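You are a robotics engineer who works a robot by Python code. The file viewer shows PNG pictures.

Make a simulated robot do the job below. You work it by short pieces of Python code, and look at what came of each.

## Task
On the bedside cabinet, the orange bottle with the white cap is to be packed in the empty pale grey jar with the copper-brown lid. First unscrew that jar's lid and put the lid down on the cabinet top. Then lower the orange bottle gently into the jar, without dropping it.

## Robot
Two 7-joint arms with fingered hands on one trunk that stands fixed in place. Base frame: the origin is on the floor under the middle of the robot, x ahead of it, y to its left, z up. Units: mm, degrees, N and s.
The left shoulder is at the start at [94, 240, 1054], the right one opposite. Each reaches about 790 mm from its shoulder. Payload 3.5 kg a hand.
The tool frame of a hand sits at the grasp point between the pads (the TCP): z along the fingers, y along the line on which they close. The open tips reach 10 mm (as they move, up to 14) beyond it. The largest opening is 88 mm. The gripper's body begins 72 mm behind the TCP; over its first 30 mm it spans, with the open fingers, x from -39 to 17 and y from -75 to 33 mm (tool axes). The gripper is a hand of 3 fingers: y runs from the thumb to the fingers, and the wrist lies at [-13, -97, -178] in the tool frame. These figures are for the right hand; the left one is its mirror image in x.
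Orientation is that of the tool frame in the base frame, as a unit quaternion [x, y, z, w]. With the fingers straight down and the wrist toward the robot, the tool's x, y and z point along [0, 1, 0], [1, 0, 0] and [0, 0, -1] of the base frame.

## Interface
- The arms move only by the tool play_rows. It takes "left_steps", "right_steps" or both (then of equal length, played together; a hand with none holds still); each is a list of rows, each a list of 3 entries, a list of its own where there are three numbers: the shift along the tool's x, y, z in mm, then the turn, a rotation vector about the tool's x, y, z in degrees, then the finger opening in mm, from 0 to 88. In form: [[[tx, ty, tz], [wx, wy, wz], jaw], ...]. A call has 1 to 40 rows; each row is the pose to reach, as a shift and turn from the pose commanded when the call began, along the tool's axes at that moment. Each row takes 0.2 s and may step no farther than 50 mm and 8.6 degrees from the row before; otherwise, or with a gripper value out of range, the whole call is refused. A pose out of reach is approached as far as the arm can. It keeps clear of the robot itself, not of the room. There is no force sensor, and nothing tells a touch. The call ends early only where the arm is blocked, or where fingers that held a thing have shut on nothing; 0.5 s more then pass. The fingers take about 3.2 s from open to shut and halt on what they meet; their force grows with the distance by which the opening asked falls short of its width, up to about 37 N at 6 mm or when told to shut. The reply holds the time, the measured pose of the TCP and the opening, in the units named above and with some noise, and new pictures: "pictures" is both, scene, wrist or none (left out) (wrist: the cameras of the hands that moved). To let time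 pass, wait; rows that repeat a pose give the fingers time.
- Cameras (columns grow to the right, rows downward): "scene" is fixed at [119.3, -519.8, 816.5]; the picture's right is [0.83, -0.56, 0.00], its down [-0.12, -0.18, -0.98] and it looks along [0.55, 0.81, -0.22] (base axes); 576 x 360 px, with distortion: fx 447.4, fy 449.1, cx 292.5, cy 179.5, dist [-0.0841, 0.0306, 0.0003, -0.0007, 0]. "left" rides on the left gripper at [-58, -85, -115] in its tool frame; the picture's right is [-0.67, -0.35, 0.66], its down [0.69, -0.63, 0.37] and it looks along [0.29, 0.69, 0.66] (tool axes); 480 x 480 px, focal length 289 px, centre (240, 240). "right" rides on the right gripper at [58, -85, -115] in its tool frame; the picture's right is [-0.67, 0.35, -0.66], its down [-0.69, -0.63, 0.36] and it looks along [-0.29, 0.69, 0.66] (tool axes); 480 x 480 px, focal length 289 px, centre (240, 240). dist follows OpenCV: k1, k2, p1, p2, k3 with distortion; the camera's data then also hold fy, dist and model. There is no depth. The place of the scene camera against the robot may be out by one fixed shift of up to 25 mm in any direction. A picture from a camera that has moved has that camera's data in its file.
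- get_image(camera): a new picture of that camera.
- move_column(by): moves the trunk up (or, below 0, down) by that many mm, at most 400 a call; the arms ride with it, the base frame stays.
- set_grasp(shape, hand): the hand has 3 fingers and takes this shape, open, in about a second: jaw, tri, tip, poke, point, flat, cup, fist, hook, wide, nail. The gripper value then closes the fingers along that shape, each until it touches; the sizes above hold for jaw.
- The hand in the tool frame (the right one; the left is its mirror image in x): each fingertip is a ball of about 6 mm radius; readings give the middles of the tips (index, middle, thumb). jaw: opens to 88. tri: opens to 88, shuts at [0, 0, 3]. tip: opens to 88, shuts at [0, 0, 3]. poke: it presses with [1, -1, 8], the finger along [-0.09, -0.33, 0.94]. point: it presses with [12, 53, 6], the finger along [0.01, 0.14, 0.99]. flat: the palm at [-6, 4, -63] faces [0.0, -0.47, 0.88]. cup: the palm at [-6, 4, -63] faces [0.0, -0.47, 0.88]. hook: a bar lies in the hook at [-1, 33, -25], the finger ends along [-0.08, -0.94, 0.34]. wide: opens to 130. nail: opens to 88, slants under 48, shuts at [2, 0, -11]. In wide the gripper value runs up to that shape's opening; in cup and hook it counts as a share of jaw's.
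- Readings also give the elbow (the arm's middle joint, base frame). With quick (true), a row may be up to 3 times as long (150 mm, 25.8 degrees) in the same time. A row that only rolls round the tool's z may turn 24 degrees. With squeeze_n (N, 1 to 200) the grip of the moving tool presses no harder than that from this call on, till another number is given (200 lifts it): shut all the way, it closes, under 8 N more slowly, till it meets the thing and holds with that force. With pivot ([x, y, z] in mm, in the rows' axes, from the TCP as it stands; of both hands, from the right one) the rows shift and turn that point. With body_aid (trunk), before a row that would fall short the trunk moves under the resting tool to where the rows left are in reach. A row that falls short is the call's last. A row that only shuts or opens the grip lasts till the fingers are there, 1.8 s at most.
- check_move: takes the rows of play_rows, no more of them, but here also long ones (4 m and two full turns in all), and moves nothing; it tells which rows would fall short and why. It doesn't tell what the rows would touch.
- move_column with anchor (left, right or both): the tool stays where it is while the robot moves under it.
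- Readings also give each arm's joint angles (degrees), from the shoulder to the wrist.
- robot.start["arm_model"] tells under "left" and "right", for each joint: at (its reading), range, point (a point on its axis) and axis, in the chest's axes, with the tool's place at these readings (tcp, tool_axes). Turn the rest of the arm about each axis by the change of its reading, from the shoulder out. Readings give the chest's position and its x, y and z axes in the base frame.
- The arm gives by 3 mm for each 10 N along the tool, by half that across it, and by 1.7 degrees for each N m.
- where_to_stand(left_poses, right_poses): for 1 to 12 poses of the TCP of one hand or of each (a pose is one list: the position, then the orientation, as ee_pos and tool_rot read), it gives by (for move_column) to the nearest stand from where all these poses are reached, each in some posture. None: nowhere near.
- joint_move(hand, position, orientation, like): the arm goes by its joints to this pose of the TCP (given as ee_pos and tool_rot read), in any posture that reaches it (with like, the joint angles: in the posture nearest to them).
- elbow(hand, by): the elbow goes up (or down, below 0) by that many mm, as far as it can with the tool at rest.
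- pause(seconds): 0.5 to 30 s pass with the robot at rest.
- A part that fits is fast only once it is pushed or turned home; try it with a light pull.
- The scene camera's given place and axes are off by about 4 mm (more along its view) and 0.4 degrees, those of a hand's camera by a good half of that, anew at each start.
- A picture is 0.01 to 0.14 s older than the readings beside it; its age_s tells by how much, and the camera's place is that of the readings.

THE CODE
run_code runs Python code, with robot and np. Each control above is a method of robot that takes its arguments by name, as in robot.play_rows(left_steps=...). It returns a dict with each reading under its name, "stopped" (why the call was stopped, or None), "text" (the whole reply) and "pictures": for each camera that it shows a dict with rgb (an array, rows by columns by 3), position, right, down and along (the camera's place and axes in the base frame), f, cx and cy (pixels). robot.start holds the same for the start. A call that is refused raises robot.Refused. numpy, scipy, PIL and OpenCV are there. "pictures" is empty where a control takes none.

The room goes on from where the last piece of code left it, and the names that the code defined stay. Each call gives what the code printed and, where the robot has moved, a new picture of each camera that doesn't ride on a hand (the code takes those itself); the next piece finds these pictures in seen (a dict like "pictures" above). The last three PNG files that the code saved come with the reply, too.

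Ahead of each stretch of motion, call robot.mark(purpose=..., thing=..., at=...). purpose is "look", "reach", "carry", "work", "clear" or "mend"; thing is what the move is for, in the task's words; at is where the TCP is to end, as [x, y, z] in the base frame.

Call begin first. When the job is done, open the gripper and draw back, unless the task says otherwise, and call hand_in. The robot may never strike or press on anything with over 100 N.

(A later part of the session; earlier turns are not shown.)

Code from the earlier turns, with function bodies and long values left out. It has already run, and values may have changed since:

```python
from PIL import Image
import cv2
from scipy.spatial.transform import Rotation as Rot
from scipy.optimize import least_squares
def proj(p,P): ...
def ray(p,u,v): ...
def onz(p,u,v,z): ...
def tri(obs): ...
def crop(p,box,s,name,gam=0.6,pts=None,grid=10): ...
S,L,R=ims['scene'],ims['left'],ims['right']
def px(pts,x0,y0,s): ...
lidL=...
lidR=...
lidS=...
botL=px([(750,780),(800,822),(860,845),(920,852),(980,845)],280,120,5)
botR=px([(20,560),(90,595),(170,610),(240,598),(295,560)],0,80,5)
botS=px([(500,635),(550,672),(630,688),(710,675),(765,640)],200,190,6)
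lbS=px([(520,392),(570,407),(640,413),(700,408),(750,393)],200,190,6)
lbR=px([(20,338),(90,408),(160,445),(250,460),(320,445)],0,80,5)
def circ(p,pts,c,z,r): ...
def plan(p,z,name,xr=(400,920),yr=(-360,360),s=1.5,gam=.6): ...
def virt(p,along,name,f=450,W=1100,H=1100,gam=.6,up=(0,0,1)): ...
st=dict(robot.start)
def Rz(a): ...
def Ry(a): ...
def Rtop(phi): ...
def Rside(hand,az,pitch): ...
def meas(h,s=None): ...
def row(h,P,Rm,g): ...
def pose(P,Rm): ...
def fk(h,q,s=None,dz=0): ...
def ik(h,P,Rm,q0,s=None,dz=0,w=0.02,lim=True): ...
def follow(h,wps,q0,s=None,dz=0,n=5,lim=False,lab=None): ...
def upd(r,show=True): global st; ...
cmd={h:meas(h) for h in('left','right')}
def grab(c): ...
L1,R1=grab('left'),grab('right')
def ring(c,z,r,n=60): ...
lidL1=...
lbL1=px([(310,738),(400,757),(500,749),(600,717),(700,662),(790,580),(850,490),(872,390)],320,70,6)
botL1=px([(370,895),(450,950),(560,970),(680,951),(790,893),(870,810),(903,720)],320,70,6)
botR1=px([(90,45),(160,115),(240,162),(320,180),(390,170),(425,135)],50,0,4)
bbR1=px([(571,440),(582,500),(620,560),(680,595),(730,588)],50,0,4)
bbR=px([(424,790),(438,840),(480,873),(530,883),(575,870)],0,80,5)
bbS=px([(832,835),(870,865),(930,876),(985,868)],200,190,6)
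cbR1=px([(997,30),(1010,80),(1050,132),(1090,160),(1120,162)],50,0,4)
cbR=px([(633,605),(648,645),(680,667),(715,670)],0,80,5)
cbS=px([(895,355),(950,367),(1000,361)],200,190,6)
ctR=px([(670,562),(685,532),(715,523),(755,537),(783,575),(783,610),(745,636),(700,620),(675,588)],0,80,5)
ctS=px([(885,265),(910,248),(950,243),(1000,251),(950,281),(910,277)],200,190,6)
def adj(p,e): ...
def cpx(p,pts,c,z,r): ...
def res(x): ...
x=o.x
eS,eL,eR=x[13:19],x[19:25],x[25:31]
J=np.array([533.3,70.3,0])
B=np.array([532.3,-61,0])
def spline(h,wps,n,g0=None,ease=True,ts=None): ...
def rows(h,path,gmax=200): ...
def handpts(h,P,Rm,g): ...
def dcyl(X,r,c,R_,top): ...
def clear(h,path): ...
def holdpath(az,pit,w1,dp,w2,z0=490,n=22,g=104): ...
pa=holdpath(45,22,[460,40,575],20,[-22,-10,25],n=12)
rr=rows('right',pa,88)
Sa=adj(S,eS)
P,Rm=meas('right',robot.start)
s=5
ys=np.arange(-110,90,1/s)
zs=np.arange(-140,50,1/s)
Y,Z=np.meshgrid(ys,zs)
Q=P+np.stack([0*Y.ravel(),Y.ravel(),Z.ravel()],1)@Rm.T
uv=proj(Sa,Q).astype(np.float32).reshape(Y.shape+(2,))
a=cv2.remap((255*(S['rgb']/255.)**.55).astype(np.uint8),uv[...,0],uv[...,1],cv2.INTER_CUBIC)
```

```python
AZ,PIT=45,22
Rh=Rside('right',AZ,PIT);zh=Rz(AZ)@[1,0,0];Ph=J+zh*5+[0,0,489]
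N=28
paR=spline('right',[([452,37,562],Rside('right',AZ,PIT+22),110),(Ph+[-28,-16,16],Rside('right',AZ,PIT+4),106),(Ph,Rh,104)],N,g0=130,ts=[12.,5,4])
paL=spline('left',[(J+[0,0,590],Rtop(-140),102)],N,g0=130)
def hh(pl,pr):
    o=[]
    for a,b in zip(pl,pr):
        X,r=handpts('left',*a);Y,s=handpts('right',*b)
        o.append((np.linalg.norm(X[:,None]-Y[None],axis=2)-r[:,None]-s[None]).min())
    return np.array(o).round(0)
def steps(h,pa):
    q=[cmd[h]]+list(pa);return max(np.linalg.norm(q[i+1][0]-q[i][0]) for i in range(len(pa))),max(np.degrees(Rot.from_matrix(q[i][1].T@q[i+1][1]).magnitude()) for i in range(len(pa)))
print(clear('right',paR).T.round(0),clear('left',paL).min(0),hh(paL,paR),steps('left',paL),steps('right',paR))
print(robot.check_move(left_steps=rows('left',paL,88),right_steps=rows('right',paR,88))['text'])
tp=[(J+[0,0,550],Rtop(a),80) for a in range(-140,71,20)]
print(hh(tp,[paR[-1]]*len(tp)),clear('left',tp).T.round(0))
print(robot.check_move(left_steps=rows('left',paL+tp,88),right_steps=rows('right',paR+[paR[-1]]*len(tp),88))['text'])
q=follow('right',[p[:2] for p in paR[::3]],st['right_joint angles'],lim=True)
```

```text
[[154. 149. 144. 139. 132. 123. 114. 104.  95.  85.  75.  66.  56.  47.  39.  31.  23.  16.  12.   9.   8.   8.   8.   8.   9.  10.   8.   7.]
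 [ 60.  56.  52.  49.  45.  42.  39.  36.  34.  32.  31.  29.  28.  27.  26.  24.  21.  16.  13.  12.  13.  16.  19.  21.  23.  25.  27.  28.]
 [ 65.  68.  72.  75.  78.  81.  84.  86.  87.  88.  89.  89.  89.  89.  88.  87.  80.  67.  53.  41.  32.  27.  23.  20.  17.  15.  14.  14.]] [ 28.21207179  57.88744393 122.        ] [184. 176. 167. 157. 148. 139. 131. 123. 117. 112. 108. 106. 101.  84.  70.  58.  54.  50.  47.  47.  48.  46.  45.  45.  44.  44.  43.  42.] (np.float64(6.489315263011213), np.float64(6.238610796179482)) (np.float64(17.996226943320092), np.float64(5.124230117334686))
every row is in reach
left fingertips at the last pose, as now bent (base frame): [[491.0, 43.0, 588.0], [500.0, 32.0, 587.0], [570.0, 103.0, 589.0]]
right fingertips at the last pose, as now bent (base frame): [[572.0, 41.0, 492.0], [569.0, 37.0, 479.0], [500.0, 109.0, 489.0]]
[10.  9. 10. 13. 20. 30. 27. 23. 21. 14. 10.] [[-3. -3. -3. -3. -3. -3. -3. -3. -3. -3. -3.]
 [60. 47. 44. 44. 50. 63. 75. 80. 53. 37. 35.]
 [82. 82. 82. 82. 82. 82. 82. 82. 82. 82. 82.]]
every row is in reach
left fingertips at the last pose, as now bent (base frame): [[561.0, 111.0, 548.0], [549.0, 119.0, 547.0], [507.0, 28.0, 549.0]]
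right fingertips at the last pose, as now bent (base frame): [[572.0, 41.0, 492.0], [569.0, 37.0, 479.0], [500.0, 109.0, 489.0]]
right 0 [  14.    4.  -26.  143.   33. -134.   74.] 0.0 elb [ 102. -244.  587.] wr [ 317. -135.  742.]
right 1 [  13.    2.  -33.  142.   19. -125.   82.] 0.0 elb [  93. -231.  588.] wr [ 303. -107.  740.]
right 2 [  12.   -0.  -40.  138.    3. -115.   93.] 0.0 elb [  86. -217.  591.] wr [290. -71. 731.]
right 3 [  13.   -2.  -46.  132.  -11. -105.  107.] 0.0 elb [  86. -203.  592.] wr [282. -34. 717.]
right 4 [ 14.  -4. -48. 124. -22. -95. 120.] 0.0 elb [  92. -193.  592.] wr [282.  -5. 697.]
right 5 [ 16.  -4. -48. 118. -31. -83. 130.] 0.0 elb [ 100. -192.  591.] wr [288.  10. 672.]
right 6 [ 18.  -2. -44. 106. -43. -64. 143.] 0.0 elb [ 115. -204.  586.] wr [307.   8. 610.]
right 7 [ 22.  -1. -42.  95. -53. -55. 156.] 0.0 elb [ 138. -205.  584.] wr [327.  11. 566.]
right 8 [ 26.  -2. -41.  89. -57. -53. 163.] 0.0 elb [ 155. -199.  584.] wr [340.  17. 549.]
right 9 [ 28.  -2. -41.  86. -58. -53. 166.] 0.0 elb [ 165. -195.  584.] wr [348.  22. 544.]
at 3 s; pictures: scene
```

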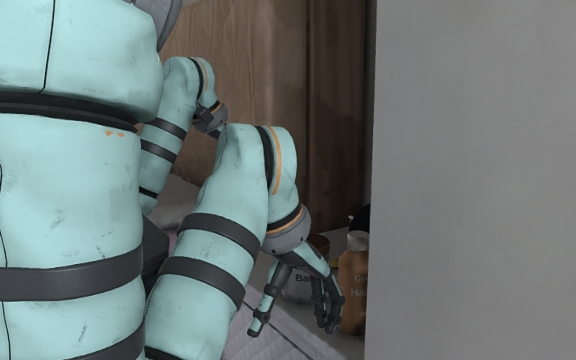

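```python
gcmd={}
def play(left=None,right=None,show=True,**kw):
    a={}
    if left: a['left_steps']=rows('left',left)
    if right: a['right_steps']=rows('right',right)
    r=robot.play_rows(**a,**kw); upd(r,show)
    for h,pa in(('left',left),('right',right)):
        if pa:
            cmd[h]=(np.array(pa[-1][0],float),pa[-1][1]);gcmd[h]=pa[-1][2]
            p,m=meas(h);print(h,'err',(p-cmd[h][0]).round(1),Rot.from_matrix(m@cmd[h][1].T).as_rotvec(degrees=True).round(1),'grip',st[h+'_grip_width'])
    print('stopped',r['stopped']);return r
W1=np.array([463,43,548.])
robot.mark(purpose='reach',thing='pale grey jar and its copper-brown lid',at=[float(v) for v in Ph])
upd(robot.set_grasp(shape='wide',hand='right'),False);upd(robot.set_grasp(shape='wide',hand='left'),False)
print(st['left_fingertips'],st['right_fingertips'],meas('left')[0],meas('right')[0])
paR=spline('right',[([440,15,562],Rside('right',AZ-3,PIT+29),110),(W1,Rside('right',AZ,PIT+17),106)],22,g0=130,ts=[11.,4])
paL=spline('left',[(J+[0,0,590],Rtop(-140),102)],22,g0=130)
print(clear('right',paR).min(0),hh(paL,paR).min(),steps('left',paL),steps('right',paR))
t=robot.check_move(left_steps=rows('left',paL),right_steps=rows('right',paR))['text'];print(t)
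if t.startswith('every') and clear('right',paR).min()>12 and hh(paL,paR).min()>20:
    play(paL,paR)
    L2,R2=grab('left'),grab('right')
    jp=np.r_[ring(J,556,39.4),ring(J,539.5,39.9),ring(J,458.6,40.3),ring(B,458.6,26.4),ring(B,606.8,15.1)]
    crop(adj(L2,eL),(0,0,480,480),2,'a.png',grid=20,pts=jp);crop(adj(R2,eR),(0,0,480,480),2,'b.png',grid=20,pts=jp)
```

```text
[[-4.8, 69.5, -11.4], [9.4, 69.3, -9.8], [2.3, -69.8, -12.1]] [[4.9, 70.2, -12.3], [-9.2, 70.5, -11.4], [-0.2, -70.9, -13.3]] [470.9 193.3 636. ] [ 373.2 -129.5  546.1]
[23.08300342 23.15907983 64.98525962] 27.0 (np.float64(8.253899410803767), np.float64(7.935023016731363)) (np.float64(12.172347839703384), np.float64(5.503984964251775))
every row is in reach
left fingertips at the last pose, as now bent (base frame): [[476.0, 30.0, 601.0], [485.0, 19.0, 600.0], [587.0, 114.0, 602.0]]
right fingertips at the last pose, as now bent (base frame): [[506.0, -12.0, 559.0], [501.0, -18.0, 548.0], [404.0, 85.0, 557.0]]
clock: 10.9
left_ee_pos: [531.0, 70.3, 590.5]
left_tool_rot: [0.908, -0.419, -0.002, 0.001]
left_grip_width: 98.6
left_shape: wide
left_fingertips: [[-4.8, 57.6, -1.3], [9.3, 57.3, -1.1], [0.6, -57.6, -2.4]]
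left_joint angles: [70.1, 27.9, -27.2, 86.6, 135.5, -140.2, -28.4]
left_elbow: [396.7, 301.2, 695.4]
right_ee_pos: [459.5, 42.4, 548.7]
right_tool_rot: [0.836, 0.345, 0.393, -0.168]
right_grip_width: 106.0
right_shape: wide
right_fingertips: [[4.4, 58.8, -2.6], [-8.7, 58.5, -2.3], [0.1, -59.0, -4.2]]
right_joint angles: [35.1, 12.5, -61.1, 116.4, -12.9, -104.3, 161.8]
right_elbow: [208.0, -259.7, 586.4]
left joints allow a turn about the tool's z of: [180.0, -140.0]
right joints allow a turn about the tool's z of: [10.0, -230.0]
trunk travel left (down, up): [-16.0, 438.0]
chest position: [119.4, 0.7, 904.5]
chest axes: [[0.8747, -0.0002, -0.4847], [0.0, 1.0, -0.0003], [0.4847, 0.0003, 0.8747]]
left err [-2.3  0.   0.5] [-0.   0.3  0.5] grip 98.6
right err [-3.5 -0.6  0.7] [0.1 0.7 0.1] grip 106.0
stopped None
at 11 s; pictures: scene, a.png, b.png
```

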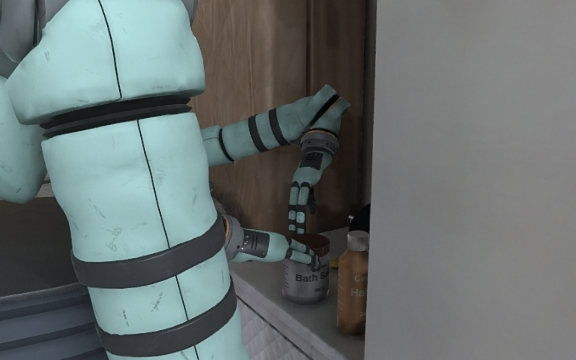

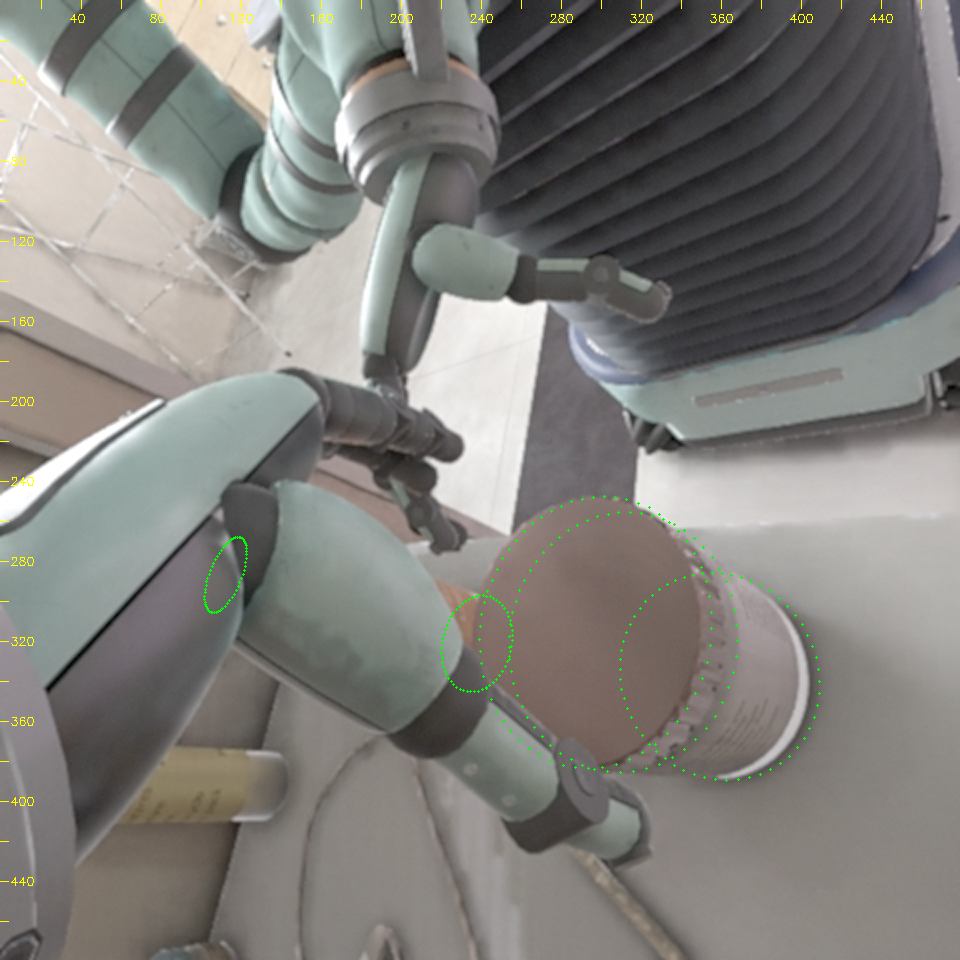

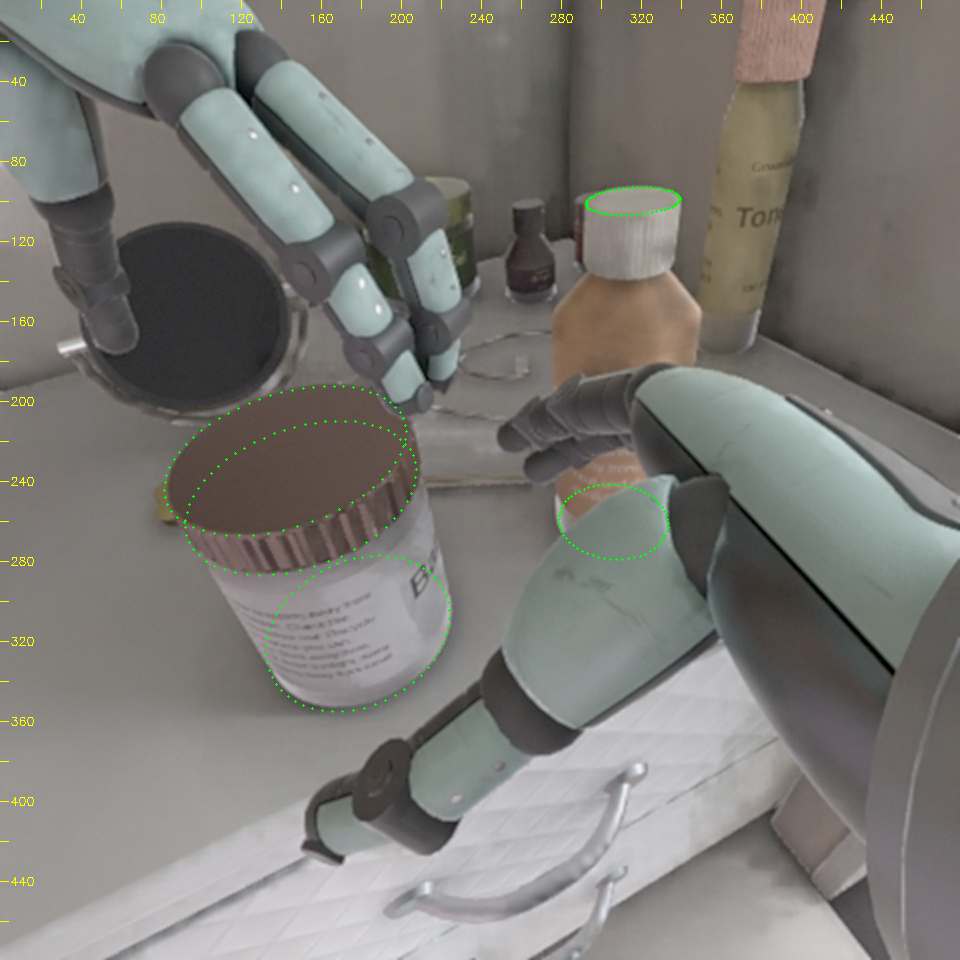

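```python
crop(L2,(230,230,430,400),6,'a.png',grid=10);crop(R2,(70,180,240,370),6,'b.png',grid=10);crop(R2,(260,80,370,200),8,'c.png',grid=10)
st2=dict(st)
```

```text
at 11 s; pictures: a.png, b.png, c.png
```

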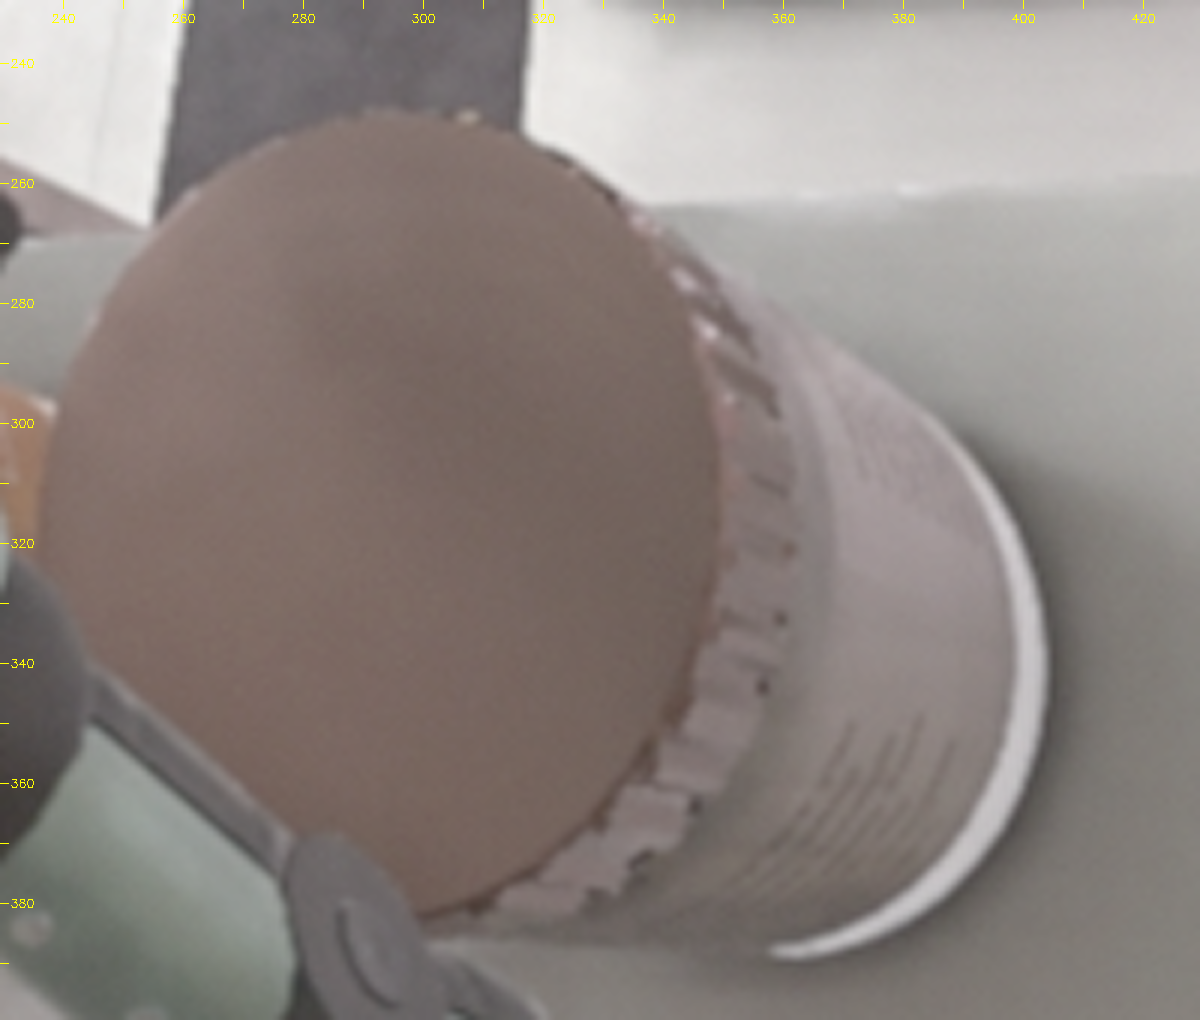

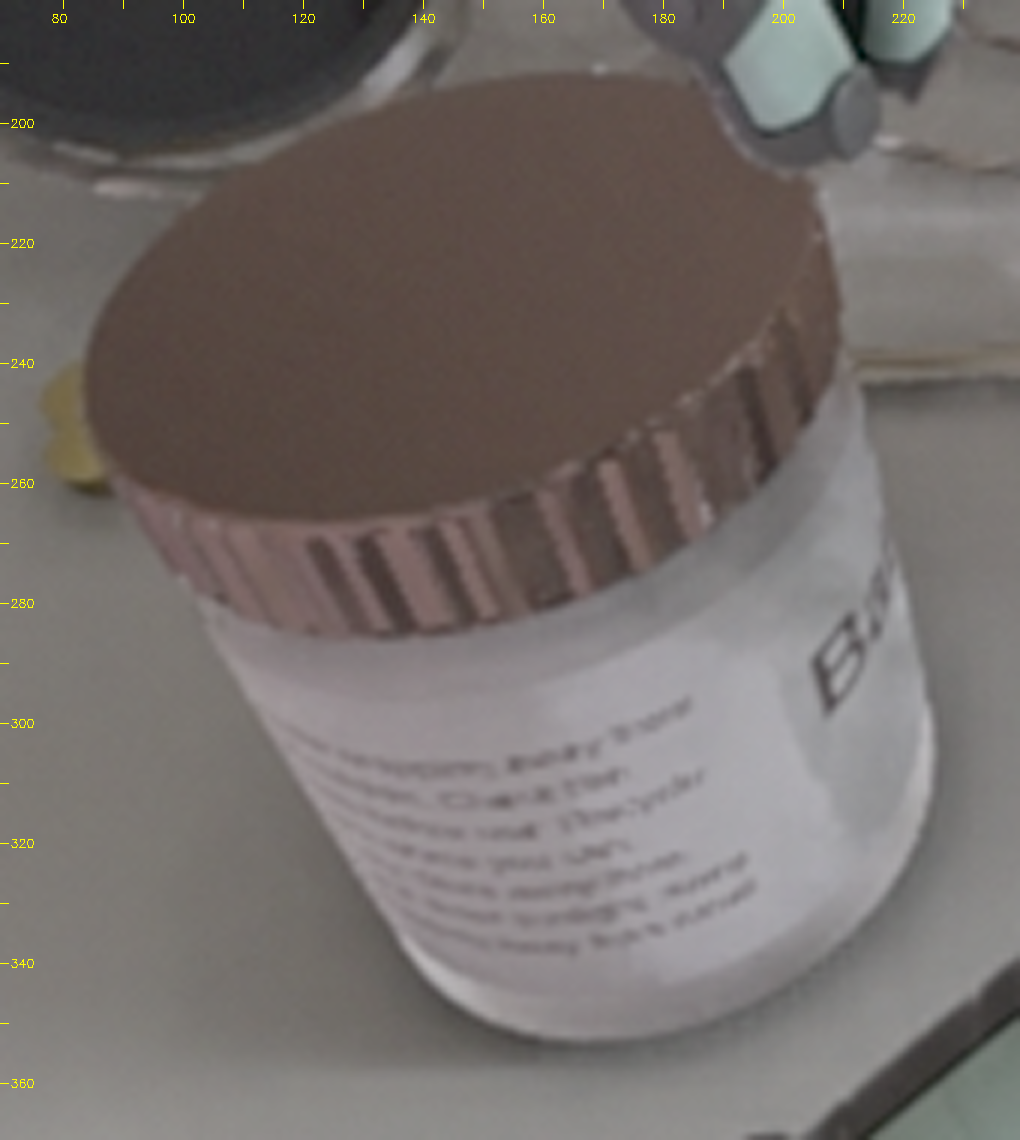

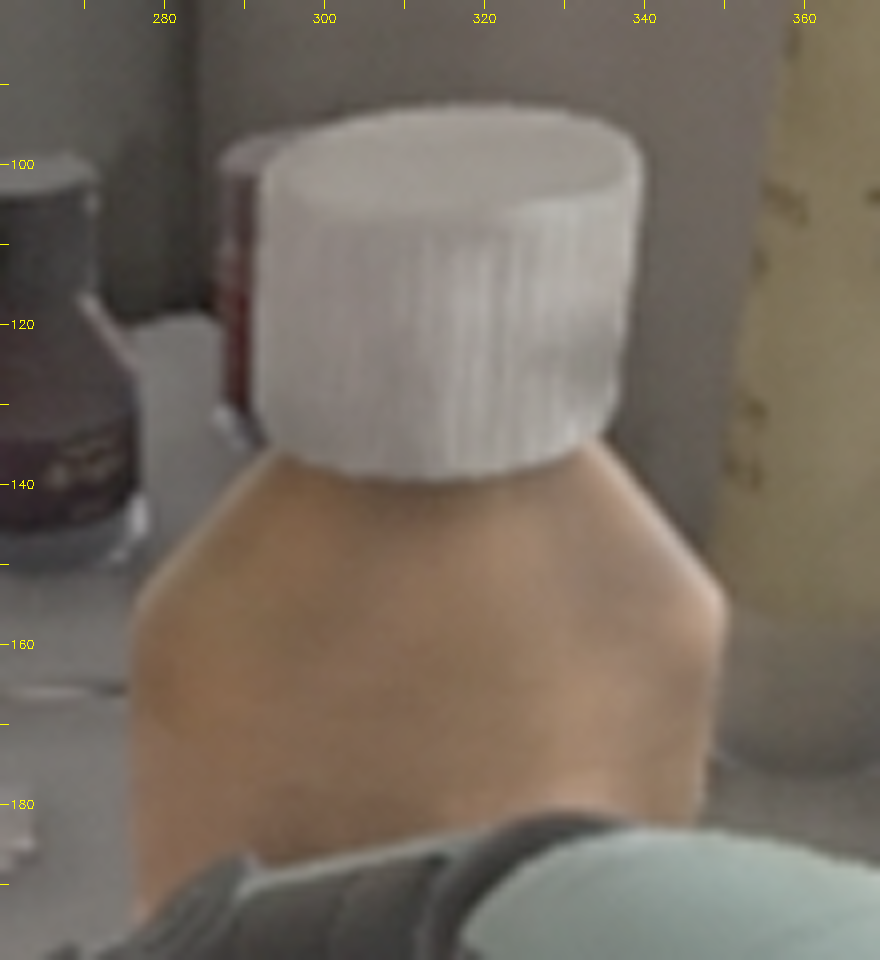

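```python
lidL2=px([(40,520),(55,410),(100,305),(160,222),(240,152),(330,117),(420,115),(500,133),(580,180),(650,255),(700,355),(722,470),(720,590),(690,700),(625,800),(540,875),(440,918)],230,230,6)
lbL2=px([(750,335),(780,420),(796,520),(790,620),(768,700),(703,805),(620,888)],230,230,6)
botL2=px([(960,445),(1015,530),(1048,650),(1030,770),(975,865),(890,932),(800,958)],230,230,6)
lidR2=px([(85,390),(105,305),(170,225),(260,160),(370,110),(480,82),(590,73),(680,82),(812,220),(785,305),(720,380),(630,440),(520,488),(410,515),(300,523),(200,512),(120,470)],70,180,6)
lbR2=px([(240,620),(320,637),(410,639),(500,626),(600,594),(700,542),(780,465),(830,385)],70,180,6)
botR2=px([(425,980),(490,1023),(580,1042),(690,1029),(790,982),(880,903),(930,805)],70,180,6)
ctR2=px([(262,180),(310,133),(400,108),(480,103),(580,114),(638,155),(580,193),(480,212),(380,218),(300,208)],260,80,8)
cbR2=px([(258,425),(310,463),(410,480),(510,472),(590,440),(617,400)],260,80,8)
def cpx(p,pts,c,z,r):
    uv=proj(p,ring(c,z,r,720));out=[]
    for q in pts:
        i=np.argmin(((uv-q)**2).sum(1));t=uv[(i+1)%720]-uv[i-1];t/=np.linalg.norm(t);d=q-uv[i];out.append(t[0]*d[1]-t[1]*d[0])
    return out
def res(x):
    c=x[:2];zl,rl,zb,rb,zlb=x[2:7];b=x[7:9];rB,rc,zc0,zc1=x[9:13]
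    eS,eL,eR=x[13:19],x[19:25],x[25:31];X=x[31:43].reshape(-1,3);E=x[43:].reshape(6,6)
    s=adj(S,eS);l=adj(L,eL+E[0]);l1=adj(L1,eL+E[1]);l2=adj(L2,eL+E[2]);r=adj(R,eR+E[3]);r1=adj(R1,eR+E[4]);r2=adj(R2,eR+E[5])
    e=[]
    for p,q in((l,lidL),(r,lidR),(s,lidS),(l1,lidL1),(l2,lidL2),(r2,lidR2)):e+=cpx(p,q,c,zl,rl)
    for p,q in((r,lbR),(s,lbS),(l1,lbL1),(l2,lbL2),(r2,lbR2)):e+=cpx(p,q,c,zlb,rl+.5)
    for p,q in((l,botL),(r,botR),(s,botS),(l1,botL1),(r1,botR1),(l2,botL2),(r2,botR2)):e+=cpx(p,q,c,zb,rb)
    for p,q in((r,bbR),(s,bbS),(r1,bbR1)):e+=cpx(p,q,b,zb,rB)
    for p,q in((r,cbR),(s,cbS),(r1,cbR1),(r2,cbR2)):e+=cpx(p,q,b,zc0,rc)
    for p,q in((r,ctR),(s,ctS),(r2,ctR2)):e+=cpx(p,q,b,zc1,rc)
    for P,ob in zip(X,[[(l,361.7,228.8),(r,67.3,108.5),(l1,297.7,164.7)],[(l,352,402),(s,214.3,257.5)],[(l,308.5,209.8),(r,83,47),(s,348,215.7),(l1,226,140),(r2,29,174)],[(l,370.3,149.5),(r,147.3,114.5),(l1,303,47.5)]]):
        for p,u,v in ob:e+=list(proj(p,P)[0]-[u,v])
    return np.r_[np.array(e)/.7,eS/[15,15,15,.4,.4,.4],eL/[2,2,2,.25,.25,.25],eR/[2,2,2,.25,.25,.25],(E/[.6,.6,.6,.12,.12,.12]).ravel()]
o=least_squares(res,np.r_[x[:43],np.zeros(36)]);x=o.x;sd=np.sqrt(np.diag(np.linalg.inv(o.jac.T@o.jac)))
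print(x[:13].round(1),sd[:13].round(1),x[13:31].reshape(3,6).round(2),x[31:43].round(0),x[43:].reshape(6,6).round(2),np.std(o.fun))
eS,eL,eR=x[13:19],x[19:25],x[25:31]
J=np.r_[x[:2],0];B=np.r_[x[7:9],0];ZL=x[2];ZT=x[4]-1
print(robot.check_move(left_steps=[[[0,0,0],[0,0,0],102]],right_steps=[[[0,0,0],[0,0,0],106]])['text'])
for h in cmd:
    for nm,(P,Rm) in(('cmd',cmd[h]),('meas',meas(h))): print(h,nm,(P+np.array(st[h+'_fingertips'])@Rm.T).round(1).tolist())
for az,pit in((45,22),(45,25),(48,23),(50,22)):
    Rh=Rside('right',az,pit);zh=Rz(az)@[1,0,0];Ph=J+zh*5+[0,0,ZT+29]
    paR=spline('right',[(Ph+[-28,-16,16],Rside('right',az,pit+4),106),(Ph,Rh,106)],12,g0=106,ts=[5.,4])
    print(az,pit,clear('right',paR).min(0),robot.check_move(right_steps=rows('right',paR))['text'])
```

```text
[533.4  69.  555.8  39.5 459.2  40.1 539.8 533.1 -61.4  26.9  15.3 585.5 606.4] [0.6 0.5 1.3 0.2 1.7 0.3 1.3 0.8 0.7 0.4 0.2 1.2 1.2] [[-5.27 -4.49  2.46 -0.09 -0.13 -0.04]
 [ 0.07 -0.31  2.74 -0.16  0.1   0.03]
 [ 1.04  0.9  -1.43 -0.28  0.24  0.04]] [665. 126. 469. 469. 309. 457. 713. 165. 543. 714.  34. 543.] [[ 0.02 -0.15  0.35 -0.03 -0.01 -0.05]
 [-0.14  0.13 -0.26  0.12 -0.11 -0.  ]
 [ 0.12 -0.01  0.15 -0.13  0.14  0.05]
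 [ 0.08  0.25 -0.19  0.04  0.02 -0.09]
 [ 0.08 -0.14  0.11 -0.01  0.    0.09]
 [-0.07 -0.02 -0.05 -0.09  0.03  0.01]] 0.6119069217000376
every row is in reach
left fingertips at the last pose, as now bent (base frame): [[485.0, 38.0, 591.0], [494.0, 27.0, 591.0], [576.0, 108.0, 592.0]]
right fingertips at the last pose, as now bent (base frame): [[503.0, 1.0, 554.0], [498.0, -5.0, 542.0], [417.0, 81.0, 551.0]]
left cmd [[486.1, 37.0, 591.3], [495.4, 26.3, 591.1], [577.8, 106.9, 592.4]]
left meas [[484.1, 36.6, 592.0], [493.4, 26.0, 591.8], [575.2, 107.2, 592.7]]
right cmd [[505.1, 2.0, 553.1], [499.2, -3.5, 542.7], [419.0, 82.5, 550.7]]
right meas [[501.7, 1.4, 553.2], [495.8, -4.0, 542.9], [415.5, 81.8, 552.0]]
45 22 [ 7.86329093 11.35866844 12.90613212] every row is in reach
right fingertips at the last pose, as now bent (base frame): [[576.0, 29.0, 492.0], [573.0, 26.0, 479.0], [490.0, 110.0, 489.0]]
45 25 [ 7.53269232 11.49242109 12.99799339] every row is in reach
right fingertips at the last pose, as now bent (base frame): [[576.0, 29.0, 493.0], [572.0, 26.0, 479.0], [490.0, 111.0, 489.0]]
48 23 [ 6.16082641 11.75830035 12.93399406] every row is in reach
right fingertips at the last pose, as now bent (base frame): [[578.0, 32.0, 492.0], [575.0, 28.0, 479.0], [488.0, 108.0, 489.0]]
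50 22 [ 4.95647868 11.94909844 12.90613212] every row is in reach
right fingertips at the last pose, as now bent (base frame): [[579.0, 33.0, 492.0], [576.0, 30.0, 479.0], [487.0, 107.0, 489.0]]
at 11 s; pictures: scene
```

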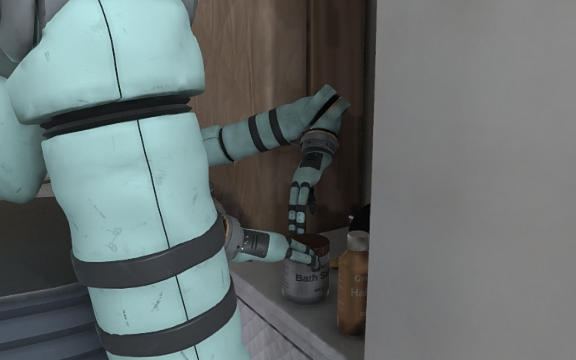

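```python
cmd={h:meas(h) for h in('left','right')}
az,pit=45,23
Rh=Rside('right',az,pit);zh=Rz(az)@[1,0,0];Ph=J+zh*5+[0,0,ZT+30]
paR=spline('right',[(Ph+[-29,-14,16],Rside('right',az,pit+4),102),(Ph,Rh,96)],11,g0=106,ts=[5.,4])
print(clear('right',paR).T.round(0))
t=robot.check_move(right_steps=rows('right',paR))['text'];print(t)
assert t.startswith('every')
robot.mark(purpose='reach',thing='pale grey jar',at=[float(v) for v in Ph])
play(right=paR+[(Ph,Rh,0)])
L3,R3=grab('left'),grab('right')
def jpts(): return np.r_[ring(J,ZL,39.5),ring(J,539.8,40),ring(J,459.2,40.1),ring(B,459.2,26.9),ring(B,606.4,15.3)]
def views(l,r,pts=None):
    pts=jpts() if pts is None else pts
    crop(adj(l,eL),(0,0,480,480),2,'a.png',grid=20,pts=pts);crop(adj(r,eR),(0,0,480,480),2,'b.png',grid=20,pts=pts)
    s=grab('scene');crop(adj(s,eS),(200,160,400,360),5,'c.png',pts=pts);return s
S3=views(L3,R3)
```

```text
[[20. 16. 12.  8.  5.  4.  4.  4.  5.  6.  3.]
 [23. 20. 16. 15. 15. 17. 20. 23. 25. 27. 28.]
 [69. 61. 53. 44. 36. 30. 25. 20. 17. 15. 14.]]
every row is in reach
right fingertips at the last pose, as now bent (base frame): [[580.0, 29.0, 494.0], [577.0, 26.0, 481.0], [494.0, 111.0, 489.0]]
clock: 15.2
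left_ee_pos: [531.2, 70.4, 590.2]
left_tool_rot: [0.906, -0.423, -0.001, 0.0]
left_grip_width: 98.6
left_shape: wide
left_fingertips: [[-4.8, 57.6, -1.3], [9.3, 57.3, -1.1], [0.6, -57.6, -2.4]]
left_joint angles: [70.3, 27.9, -27.4, 86.5, 135.9, -140.4, -28.6]
left_elbow: [396.3, 301.1, 695.6]
right_ee_pos: [537.7, 72.2, 487.9]
right_tool_rot: [0.771, 0.32, 0.509, -0.209]
right_grip_width: 75.7
right_shape: wide
right_fingertips: [[4.8, 40.9, 4.3], [-9.1, 40.9, 2.9], [-0.4, -44.5, 3.0]]
right_joint angles: [34.1, 4.5, -50.1, 87.8, -47.0, -64.7, 172.0]
right_elbow: [198.7, -220.9, 585.6]
right joints allow a turn about the tool's z of: [10.0, -290.0]
trunk travel left (down, up): [-16.0, 438.0]
chest position: [119.7, 0.8, 904.1]
chest axes: [[0.8744, -0.0002, -0.4853], [0.0, 1.0, -0.0005], [0.4853, 0.0004, 0.8744]]
right err [ 0.8 -0.3 -0.3] [-0.3  0.  -0.1] grip 75.7
stopped None
at 15 s; pictures: scene, a.png, b.png, c.png
```

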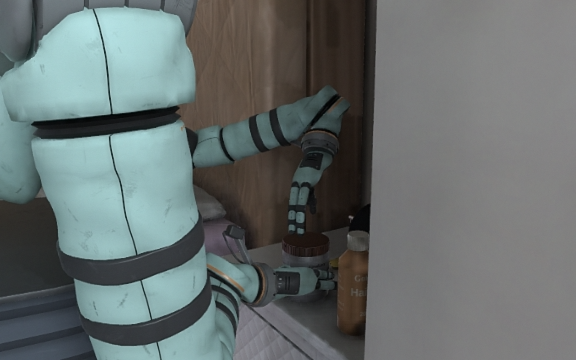

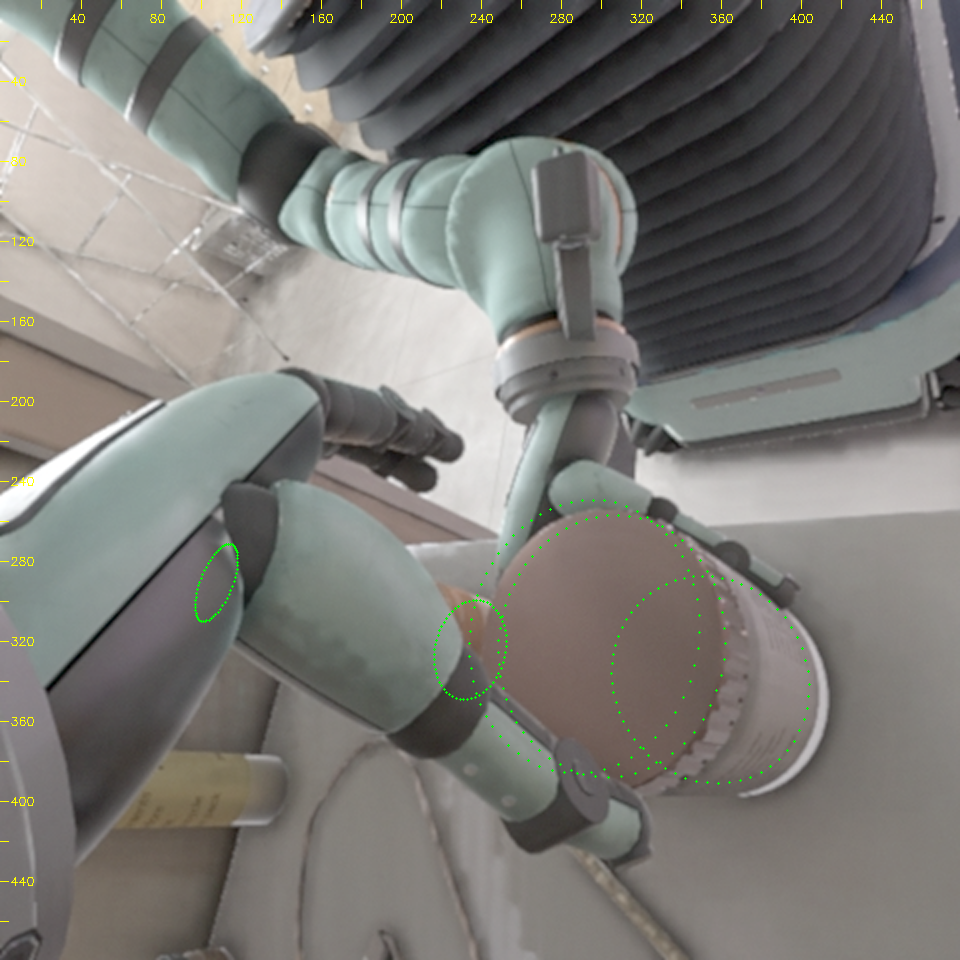

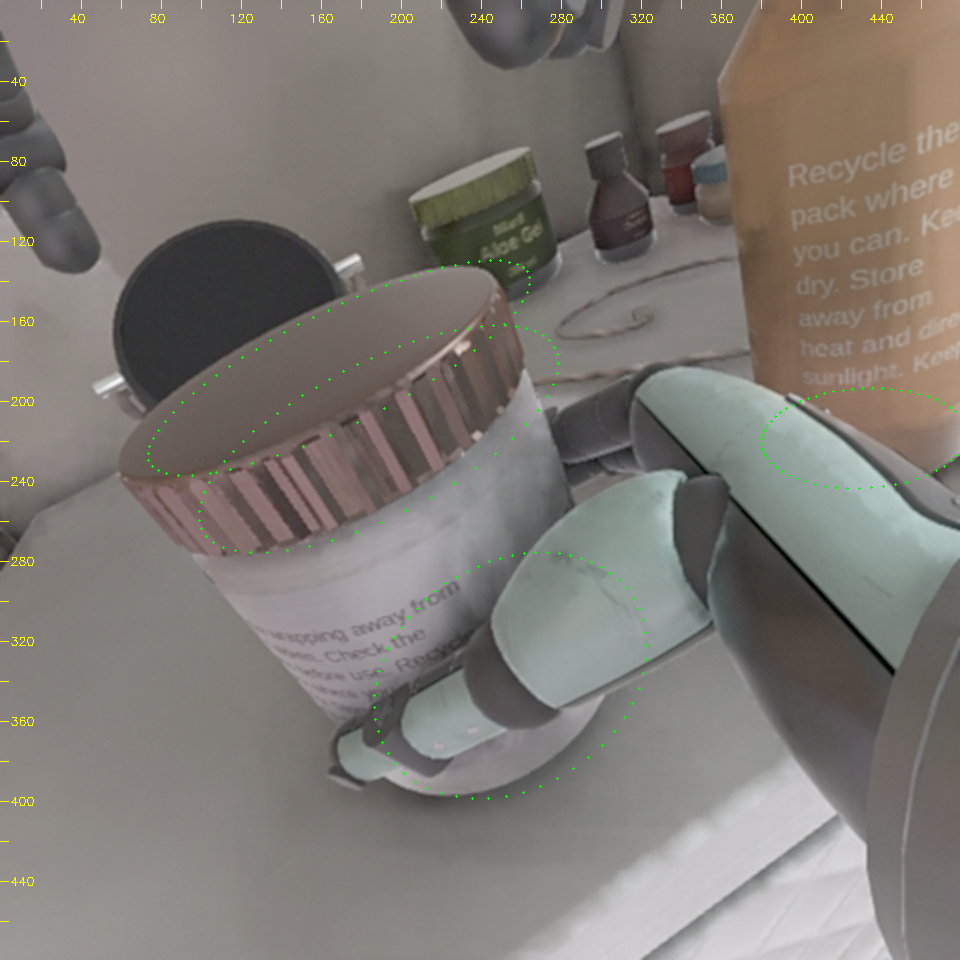

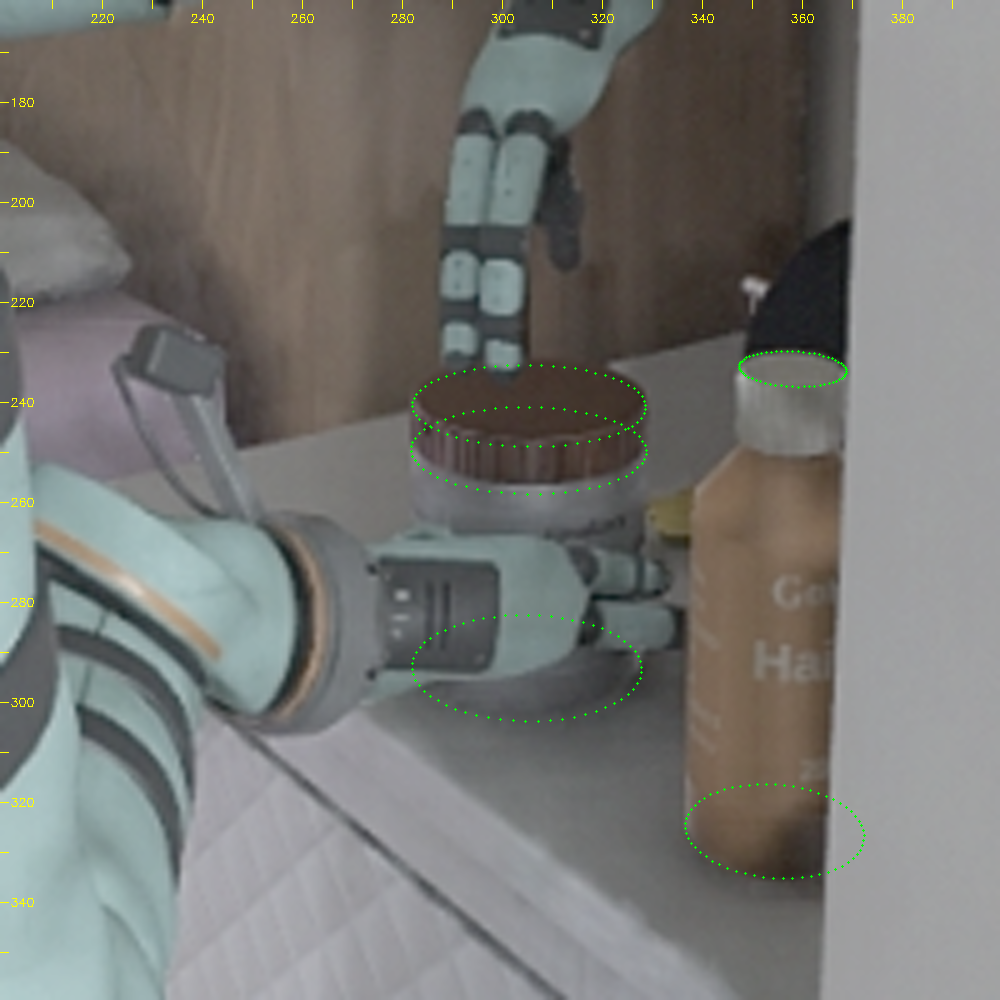

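```python
crop(L3,(230,230,430,410),6,'a.png',grid=10);crop(R3,(50,120,320,410),4,'b.png',grid=10)
```

```text
at 15 s; pictures: a.png, b.png
```

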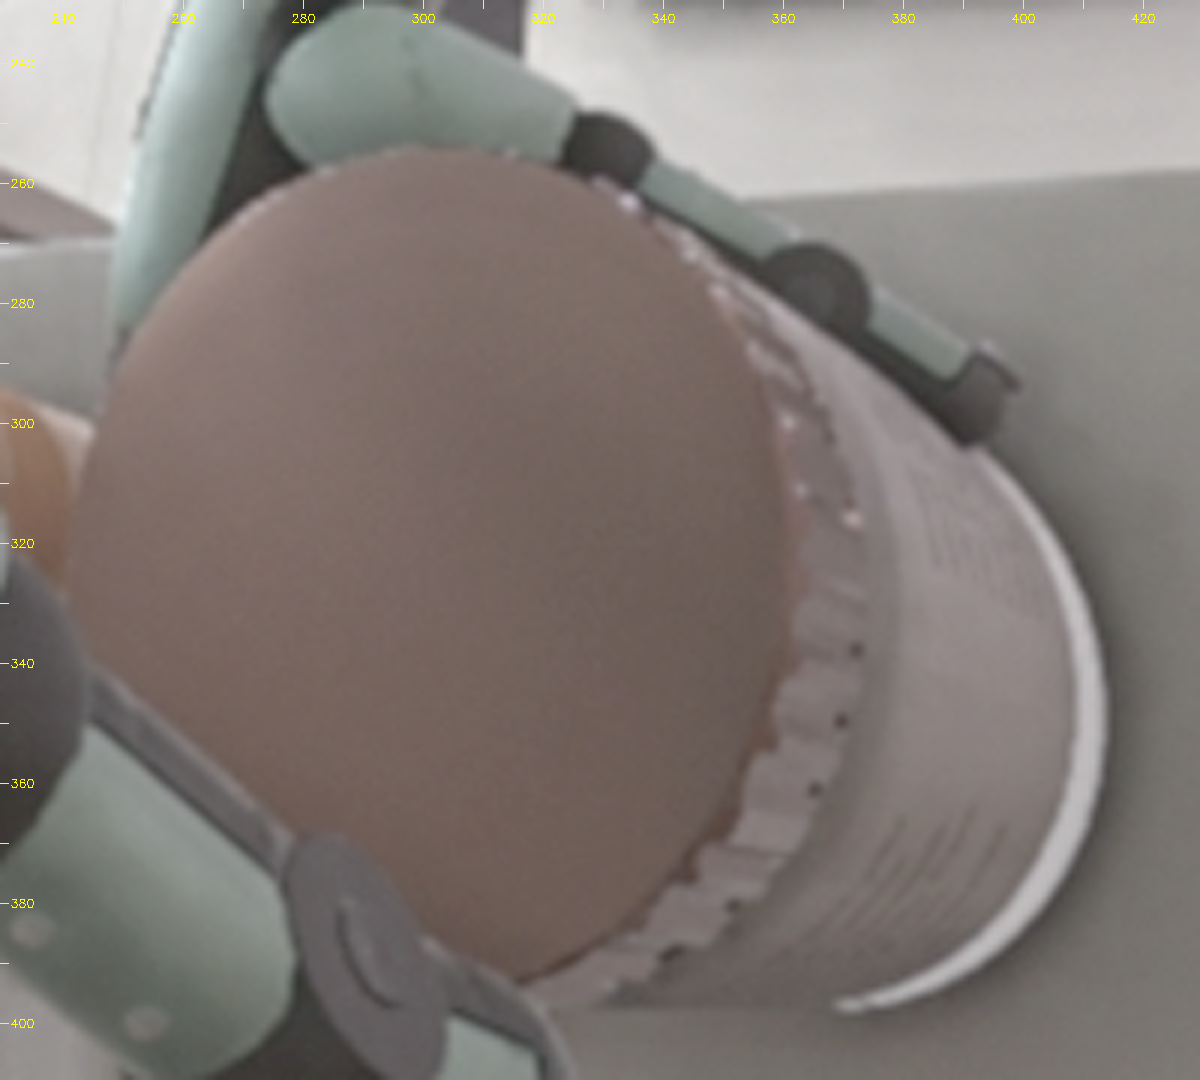

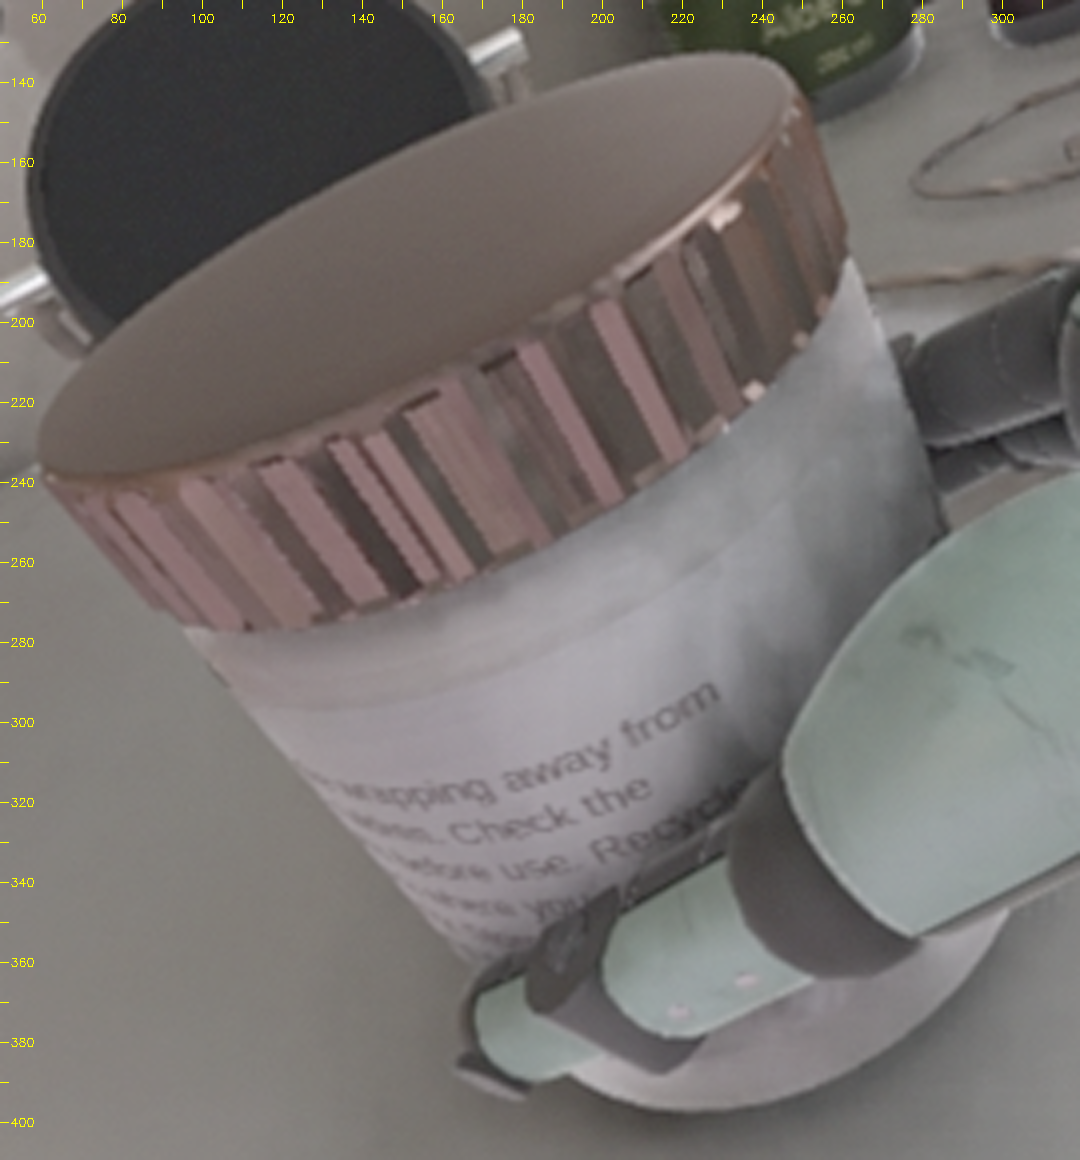

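```python
lidL3=px([(68,560),(92,435),(135,335),(205,245),(300,178),(400,149),(500,153),(590,183),(680,255),(745,355),(785,480),(792,600),(770,720),(715,840),(620,935),(530,978)],230,230,6)
botL3=px([(1020,490),(1075,580),(1108,710),(1090,830),(1030,920),(940,985),(860,1011)],230,230,6)
lidR3=px([(38,445),(70,378),(150,305),(300,205),(450,124),(600,68),(720,51),(785,85),(760,155),(650,245),(500,337),(350,412),(200,462),(100,474)],50,120,4)
lbR3=px([(240,632),(330,622),(450,585),(600,515),(720,432),(810,342)],50,120,4)
botR3=px([(590,1087),(690,1110),(800,1095),(900,1040),(980,962)],50,120,4)
E=x[43:].reshape(6,6)
l,r=adj(L3,eL+E[2]),adj(R3,eR)
o=least_squares(lambda v:cpx(l,lidL3,v[:2],v[2],v[3])+cpx(r,lidR3,v[:2],v[2],v[3])+cpx(r,lbR3,v[:2],v[4],v[3]+.5),[536,76,556,39.5,540]);print(o.x,np.std(o.fun));lt=o.x
o=least_squares(lambda v:cpx(l,botL3,v[:2],v[2],40.1)+cpx(r,botR3,v[:2],v[2],40.1),[536,76,459]);print(o.x,np.std(o.fun))
for p,q,z,rr in((l,lidL3,555.8,39.5),(r,lidR3,555.8,39.5),(l,botL3,459.2,40.1),(r,botR3,459.2,40.1)):
    o=least_squares(lambda v:cpx(p,q,v[:2],z,rr),[536,76]);print(o.x,np.std(o.fun))
P,Rm=meas('right');print(P+np.array(st['right_fingertips'])@Rm.T)
```

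```text
[538.06038874  75.14106277 556.45516434  39.8241179  540.14834523] 1.1436793564099594
[537.56233325  75.55909613 460.2676528 ] 0.6857378670790869
[537.4804142   75.82179183] 0.4936605713970823
[539.57069278  74.61768626] 1.0803005251233535
[537.09607425  75.77420411] 0.3192222256088221
[538.1702922   75.03949186] 0.326107643475357
[[570.72445671  47.38963118 490.75847131]
 [565.96569238  42.57904398 478.5362615 ]
 [508.10495937 105.5261978  486.19468179]]
at 15 s; pictures: none, as the robot has not moved
```

```python
J0=J.copy();J=np.array([537.8,75.4,0])
cmd['left']=meas('left')
ZG=551.3
def lidpose(a,dz=0): return J+[0,0,ZG+dz]+Rtop(a)[:,1]*1.0,Rtop(a)
P,Rm=lidpose(-140)
robot.mark(purpose='reach',thing='copper-brown lid',at=[float(v) for v in P])
pa=spline('left',[(P+[0,0,18],Rm,98),(P,Rm,94)],6,g0=102,ts=[1.,1])
play(left=pa+[(P,Rm,0)])
L4,R4=grab('left'),grab('right');S4=views(L4,R4)
```

```text
clock: 18.3
left_ee_pos: [538.5, 74.3, 552.2]
left_tool_rot: [0.906, -0.423, 0.0, -0.002]
left_grip_width: 77.7
left_shape: wide
left_fingertips: [[-5.0, 43.5, 4.2], [10.4, 43.3, 3.0], [-0.3, -43.0, 2.7]]
left_joint angles: [67.9, 25.3, -26.4, 81.0, 128.5, -138.3, -36.8]
left_elbow: [389.0, 292.9, 682.5]
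right_ee_pos: [537.6, 72.1, 487.9]
right_tool_rot: [0.771, 0.32, 0.509, -0.21]
right_grip_width: 75.3
right_shape: wide
right_fingertips: [[4.8, 40.4, 3.6], [-9.1, 40.9, 2.9], [-0.2, -43.9, 2.9]]
right_joint angles: [34.1, 4.4, -50.1, 87.5, -47.0, -64.7, 172.1]
right_elbow: [202.2, -223.9, 584.4]
left joints allow a turn about the tool's z of: [170.0, -140.0]
trunk travel left (down, up): [-16.0, 438.0]
chest position: [119.0, 0.7, 904.8]
chest axes: [[0.8751, -0.0002, -0.4839], [0.0, 1.0, -0.0003], [0.4839, 0.0003, 0.8751]]
left err [ 1.5 -0.5  0.9] [ 0.2 -0.1 -0.1] grip 77.7
stopped None
at 18 s; pictures: scene, a.png, b.png, c.png
```

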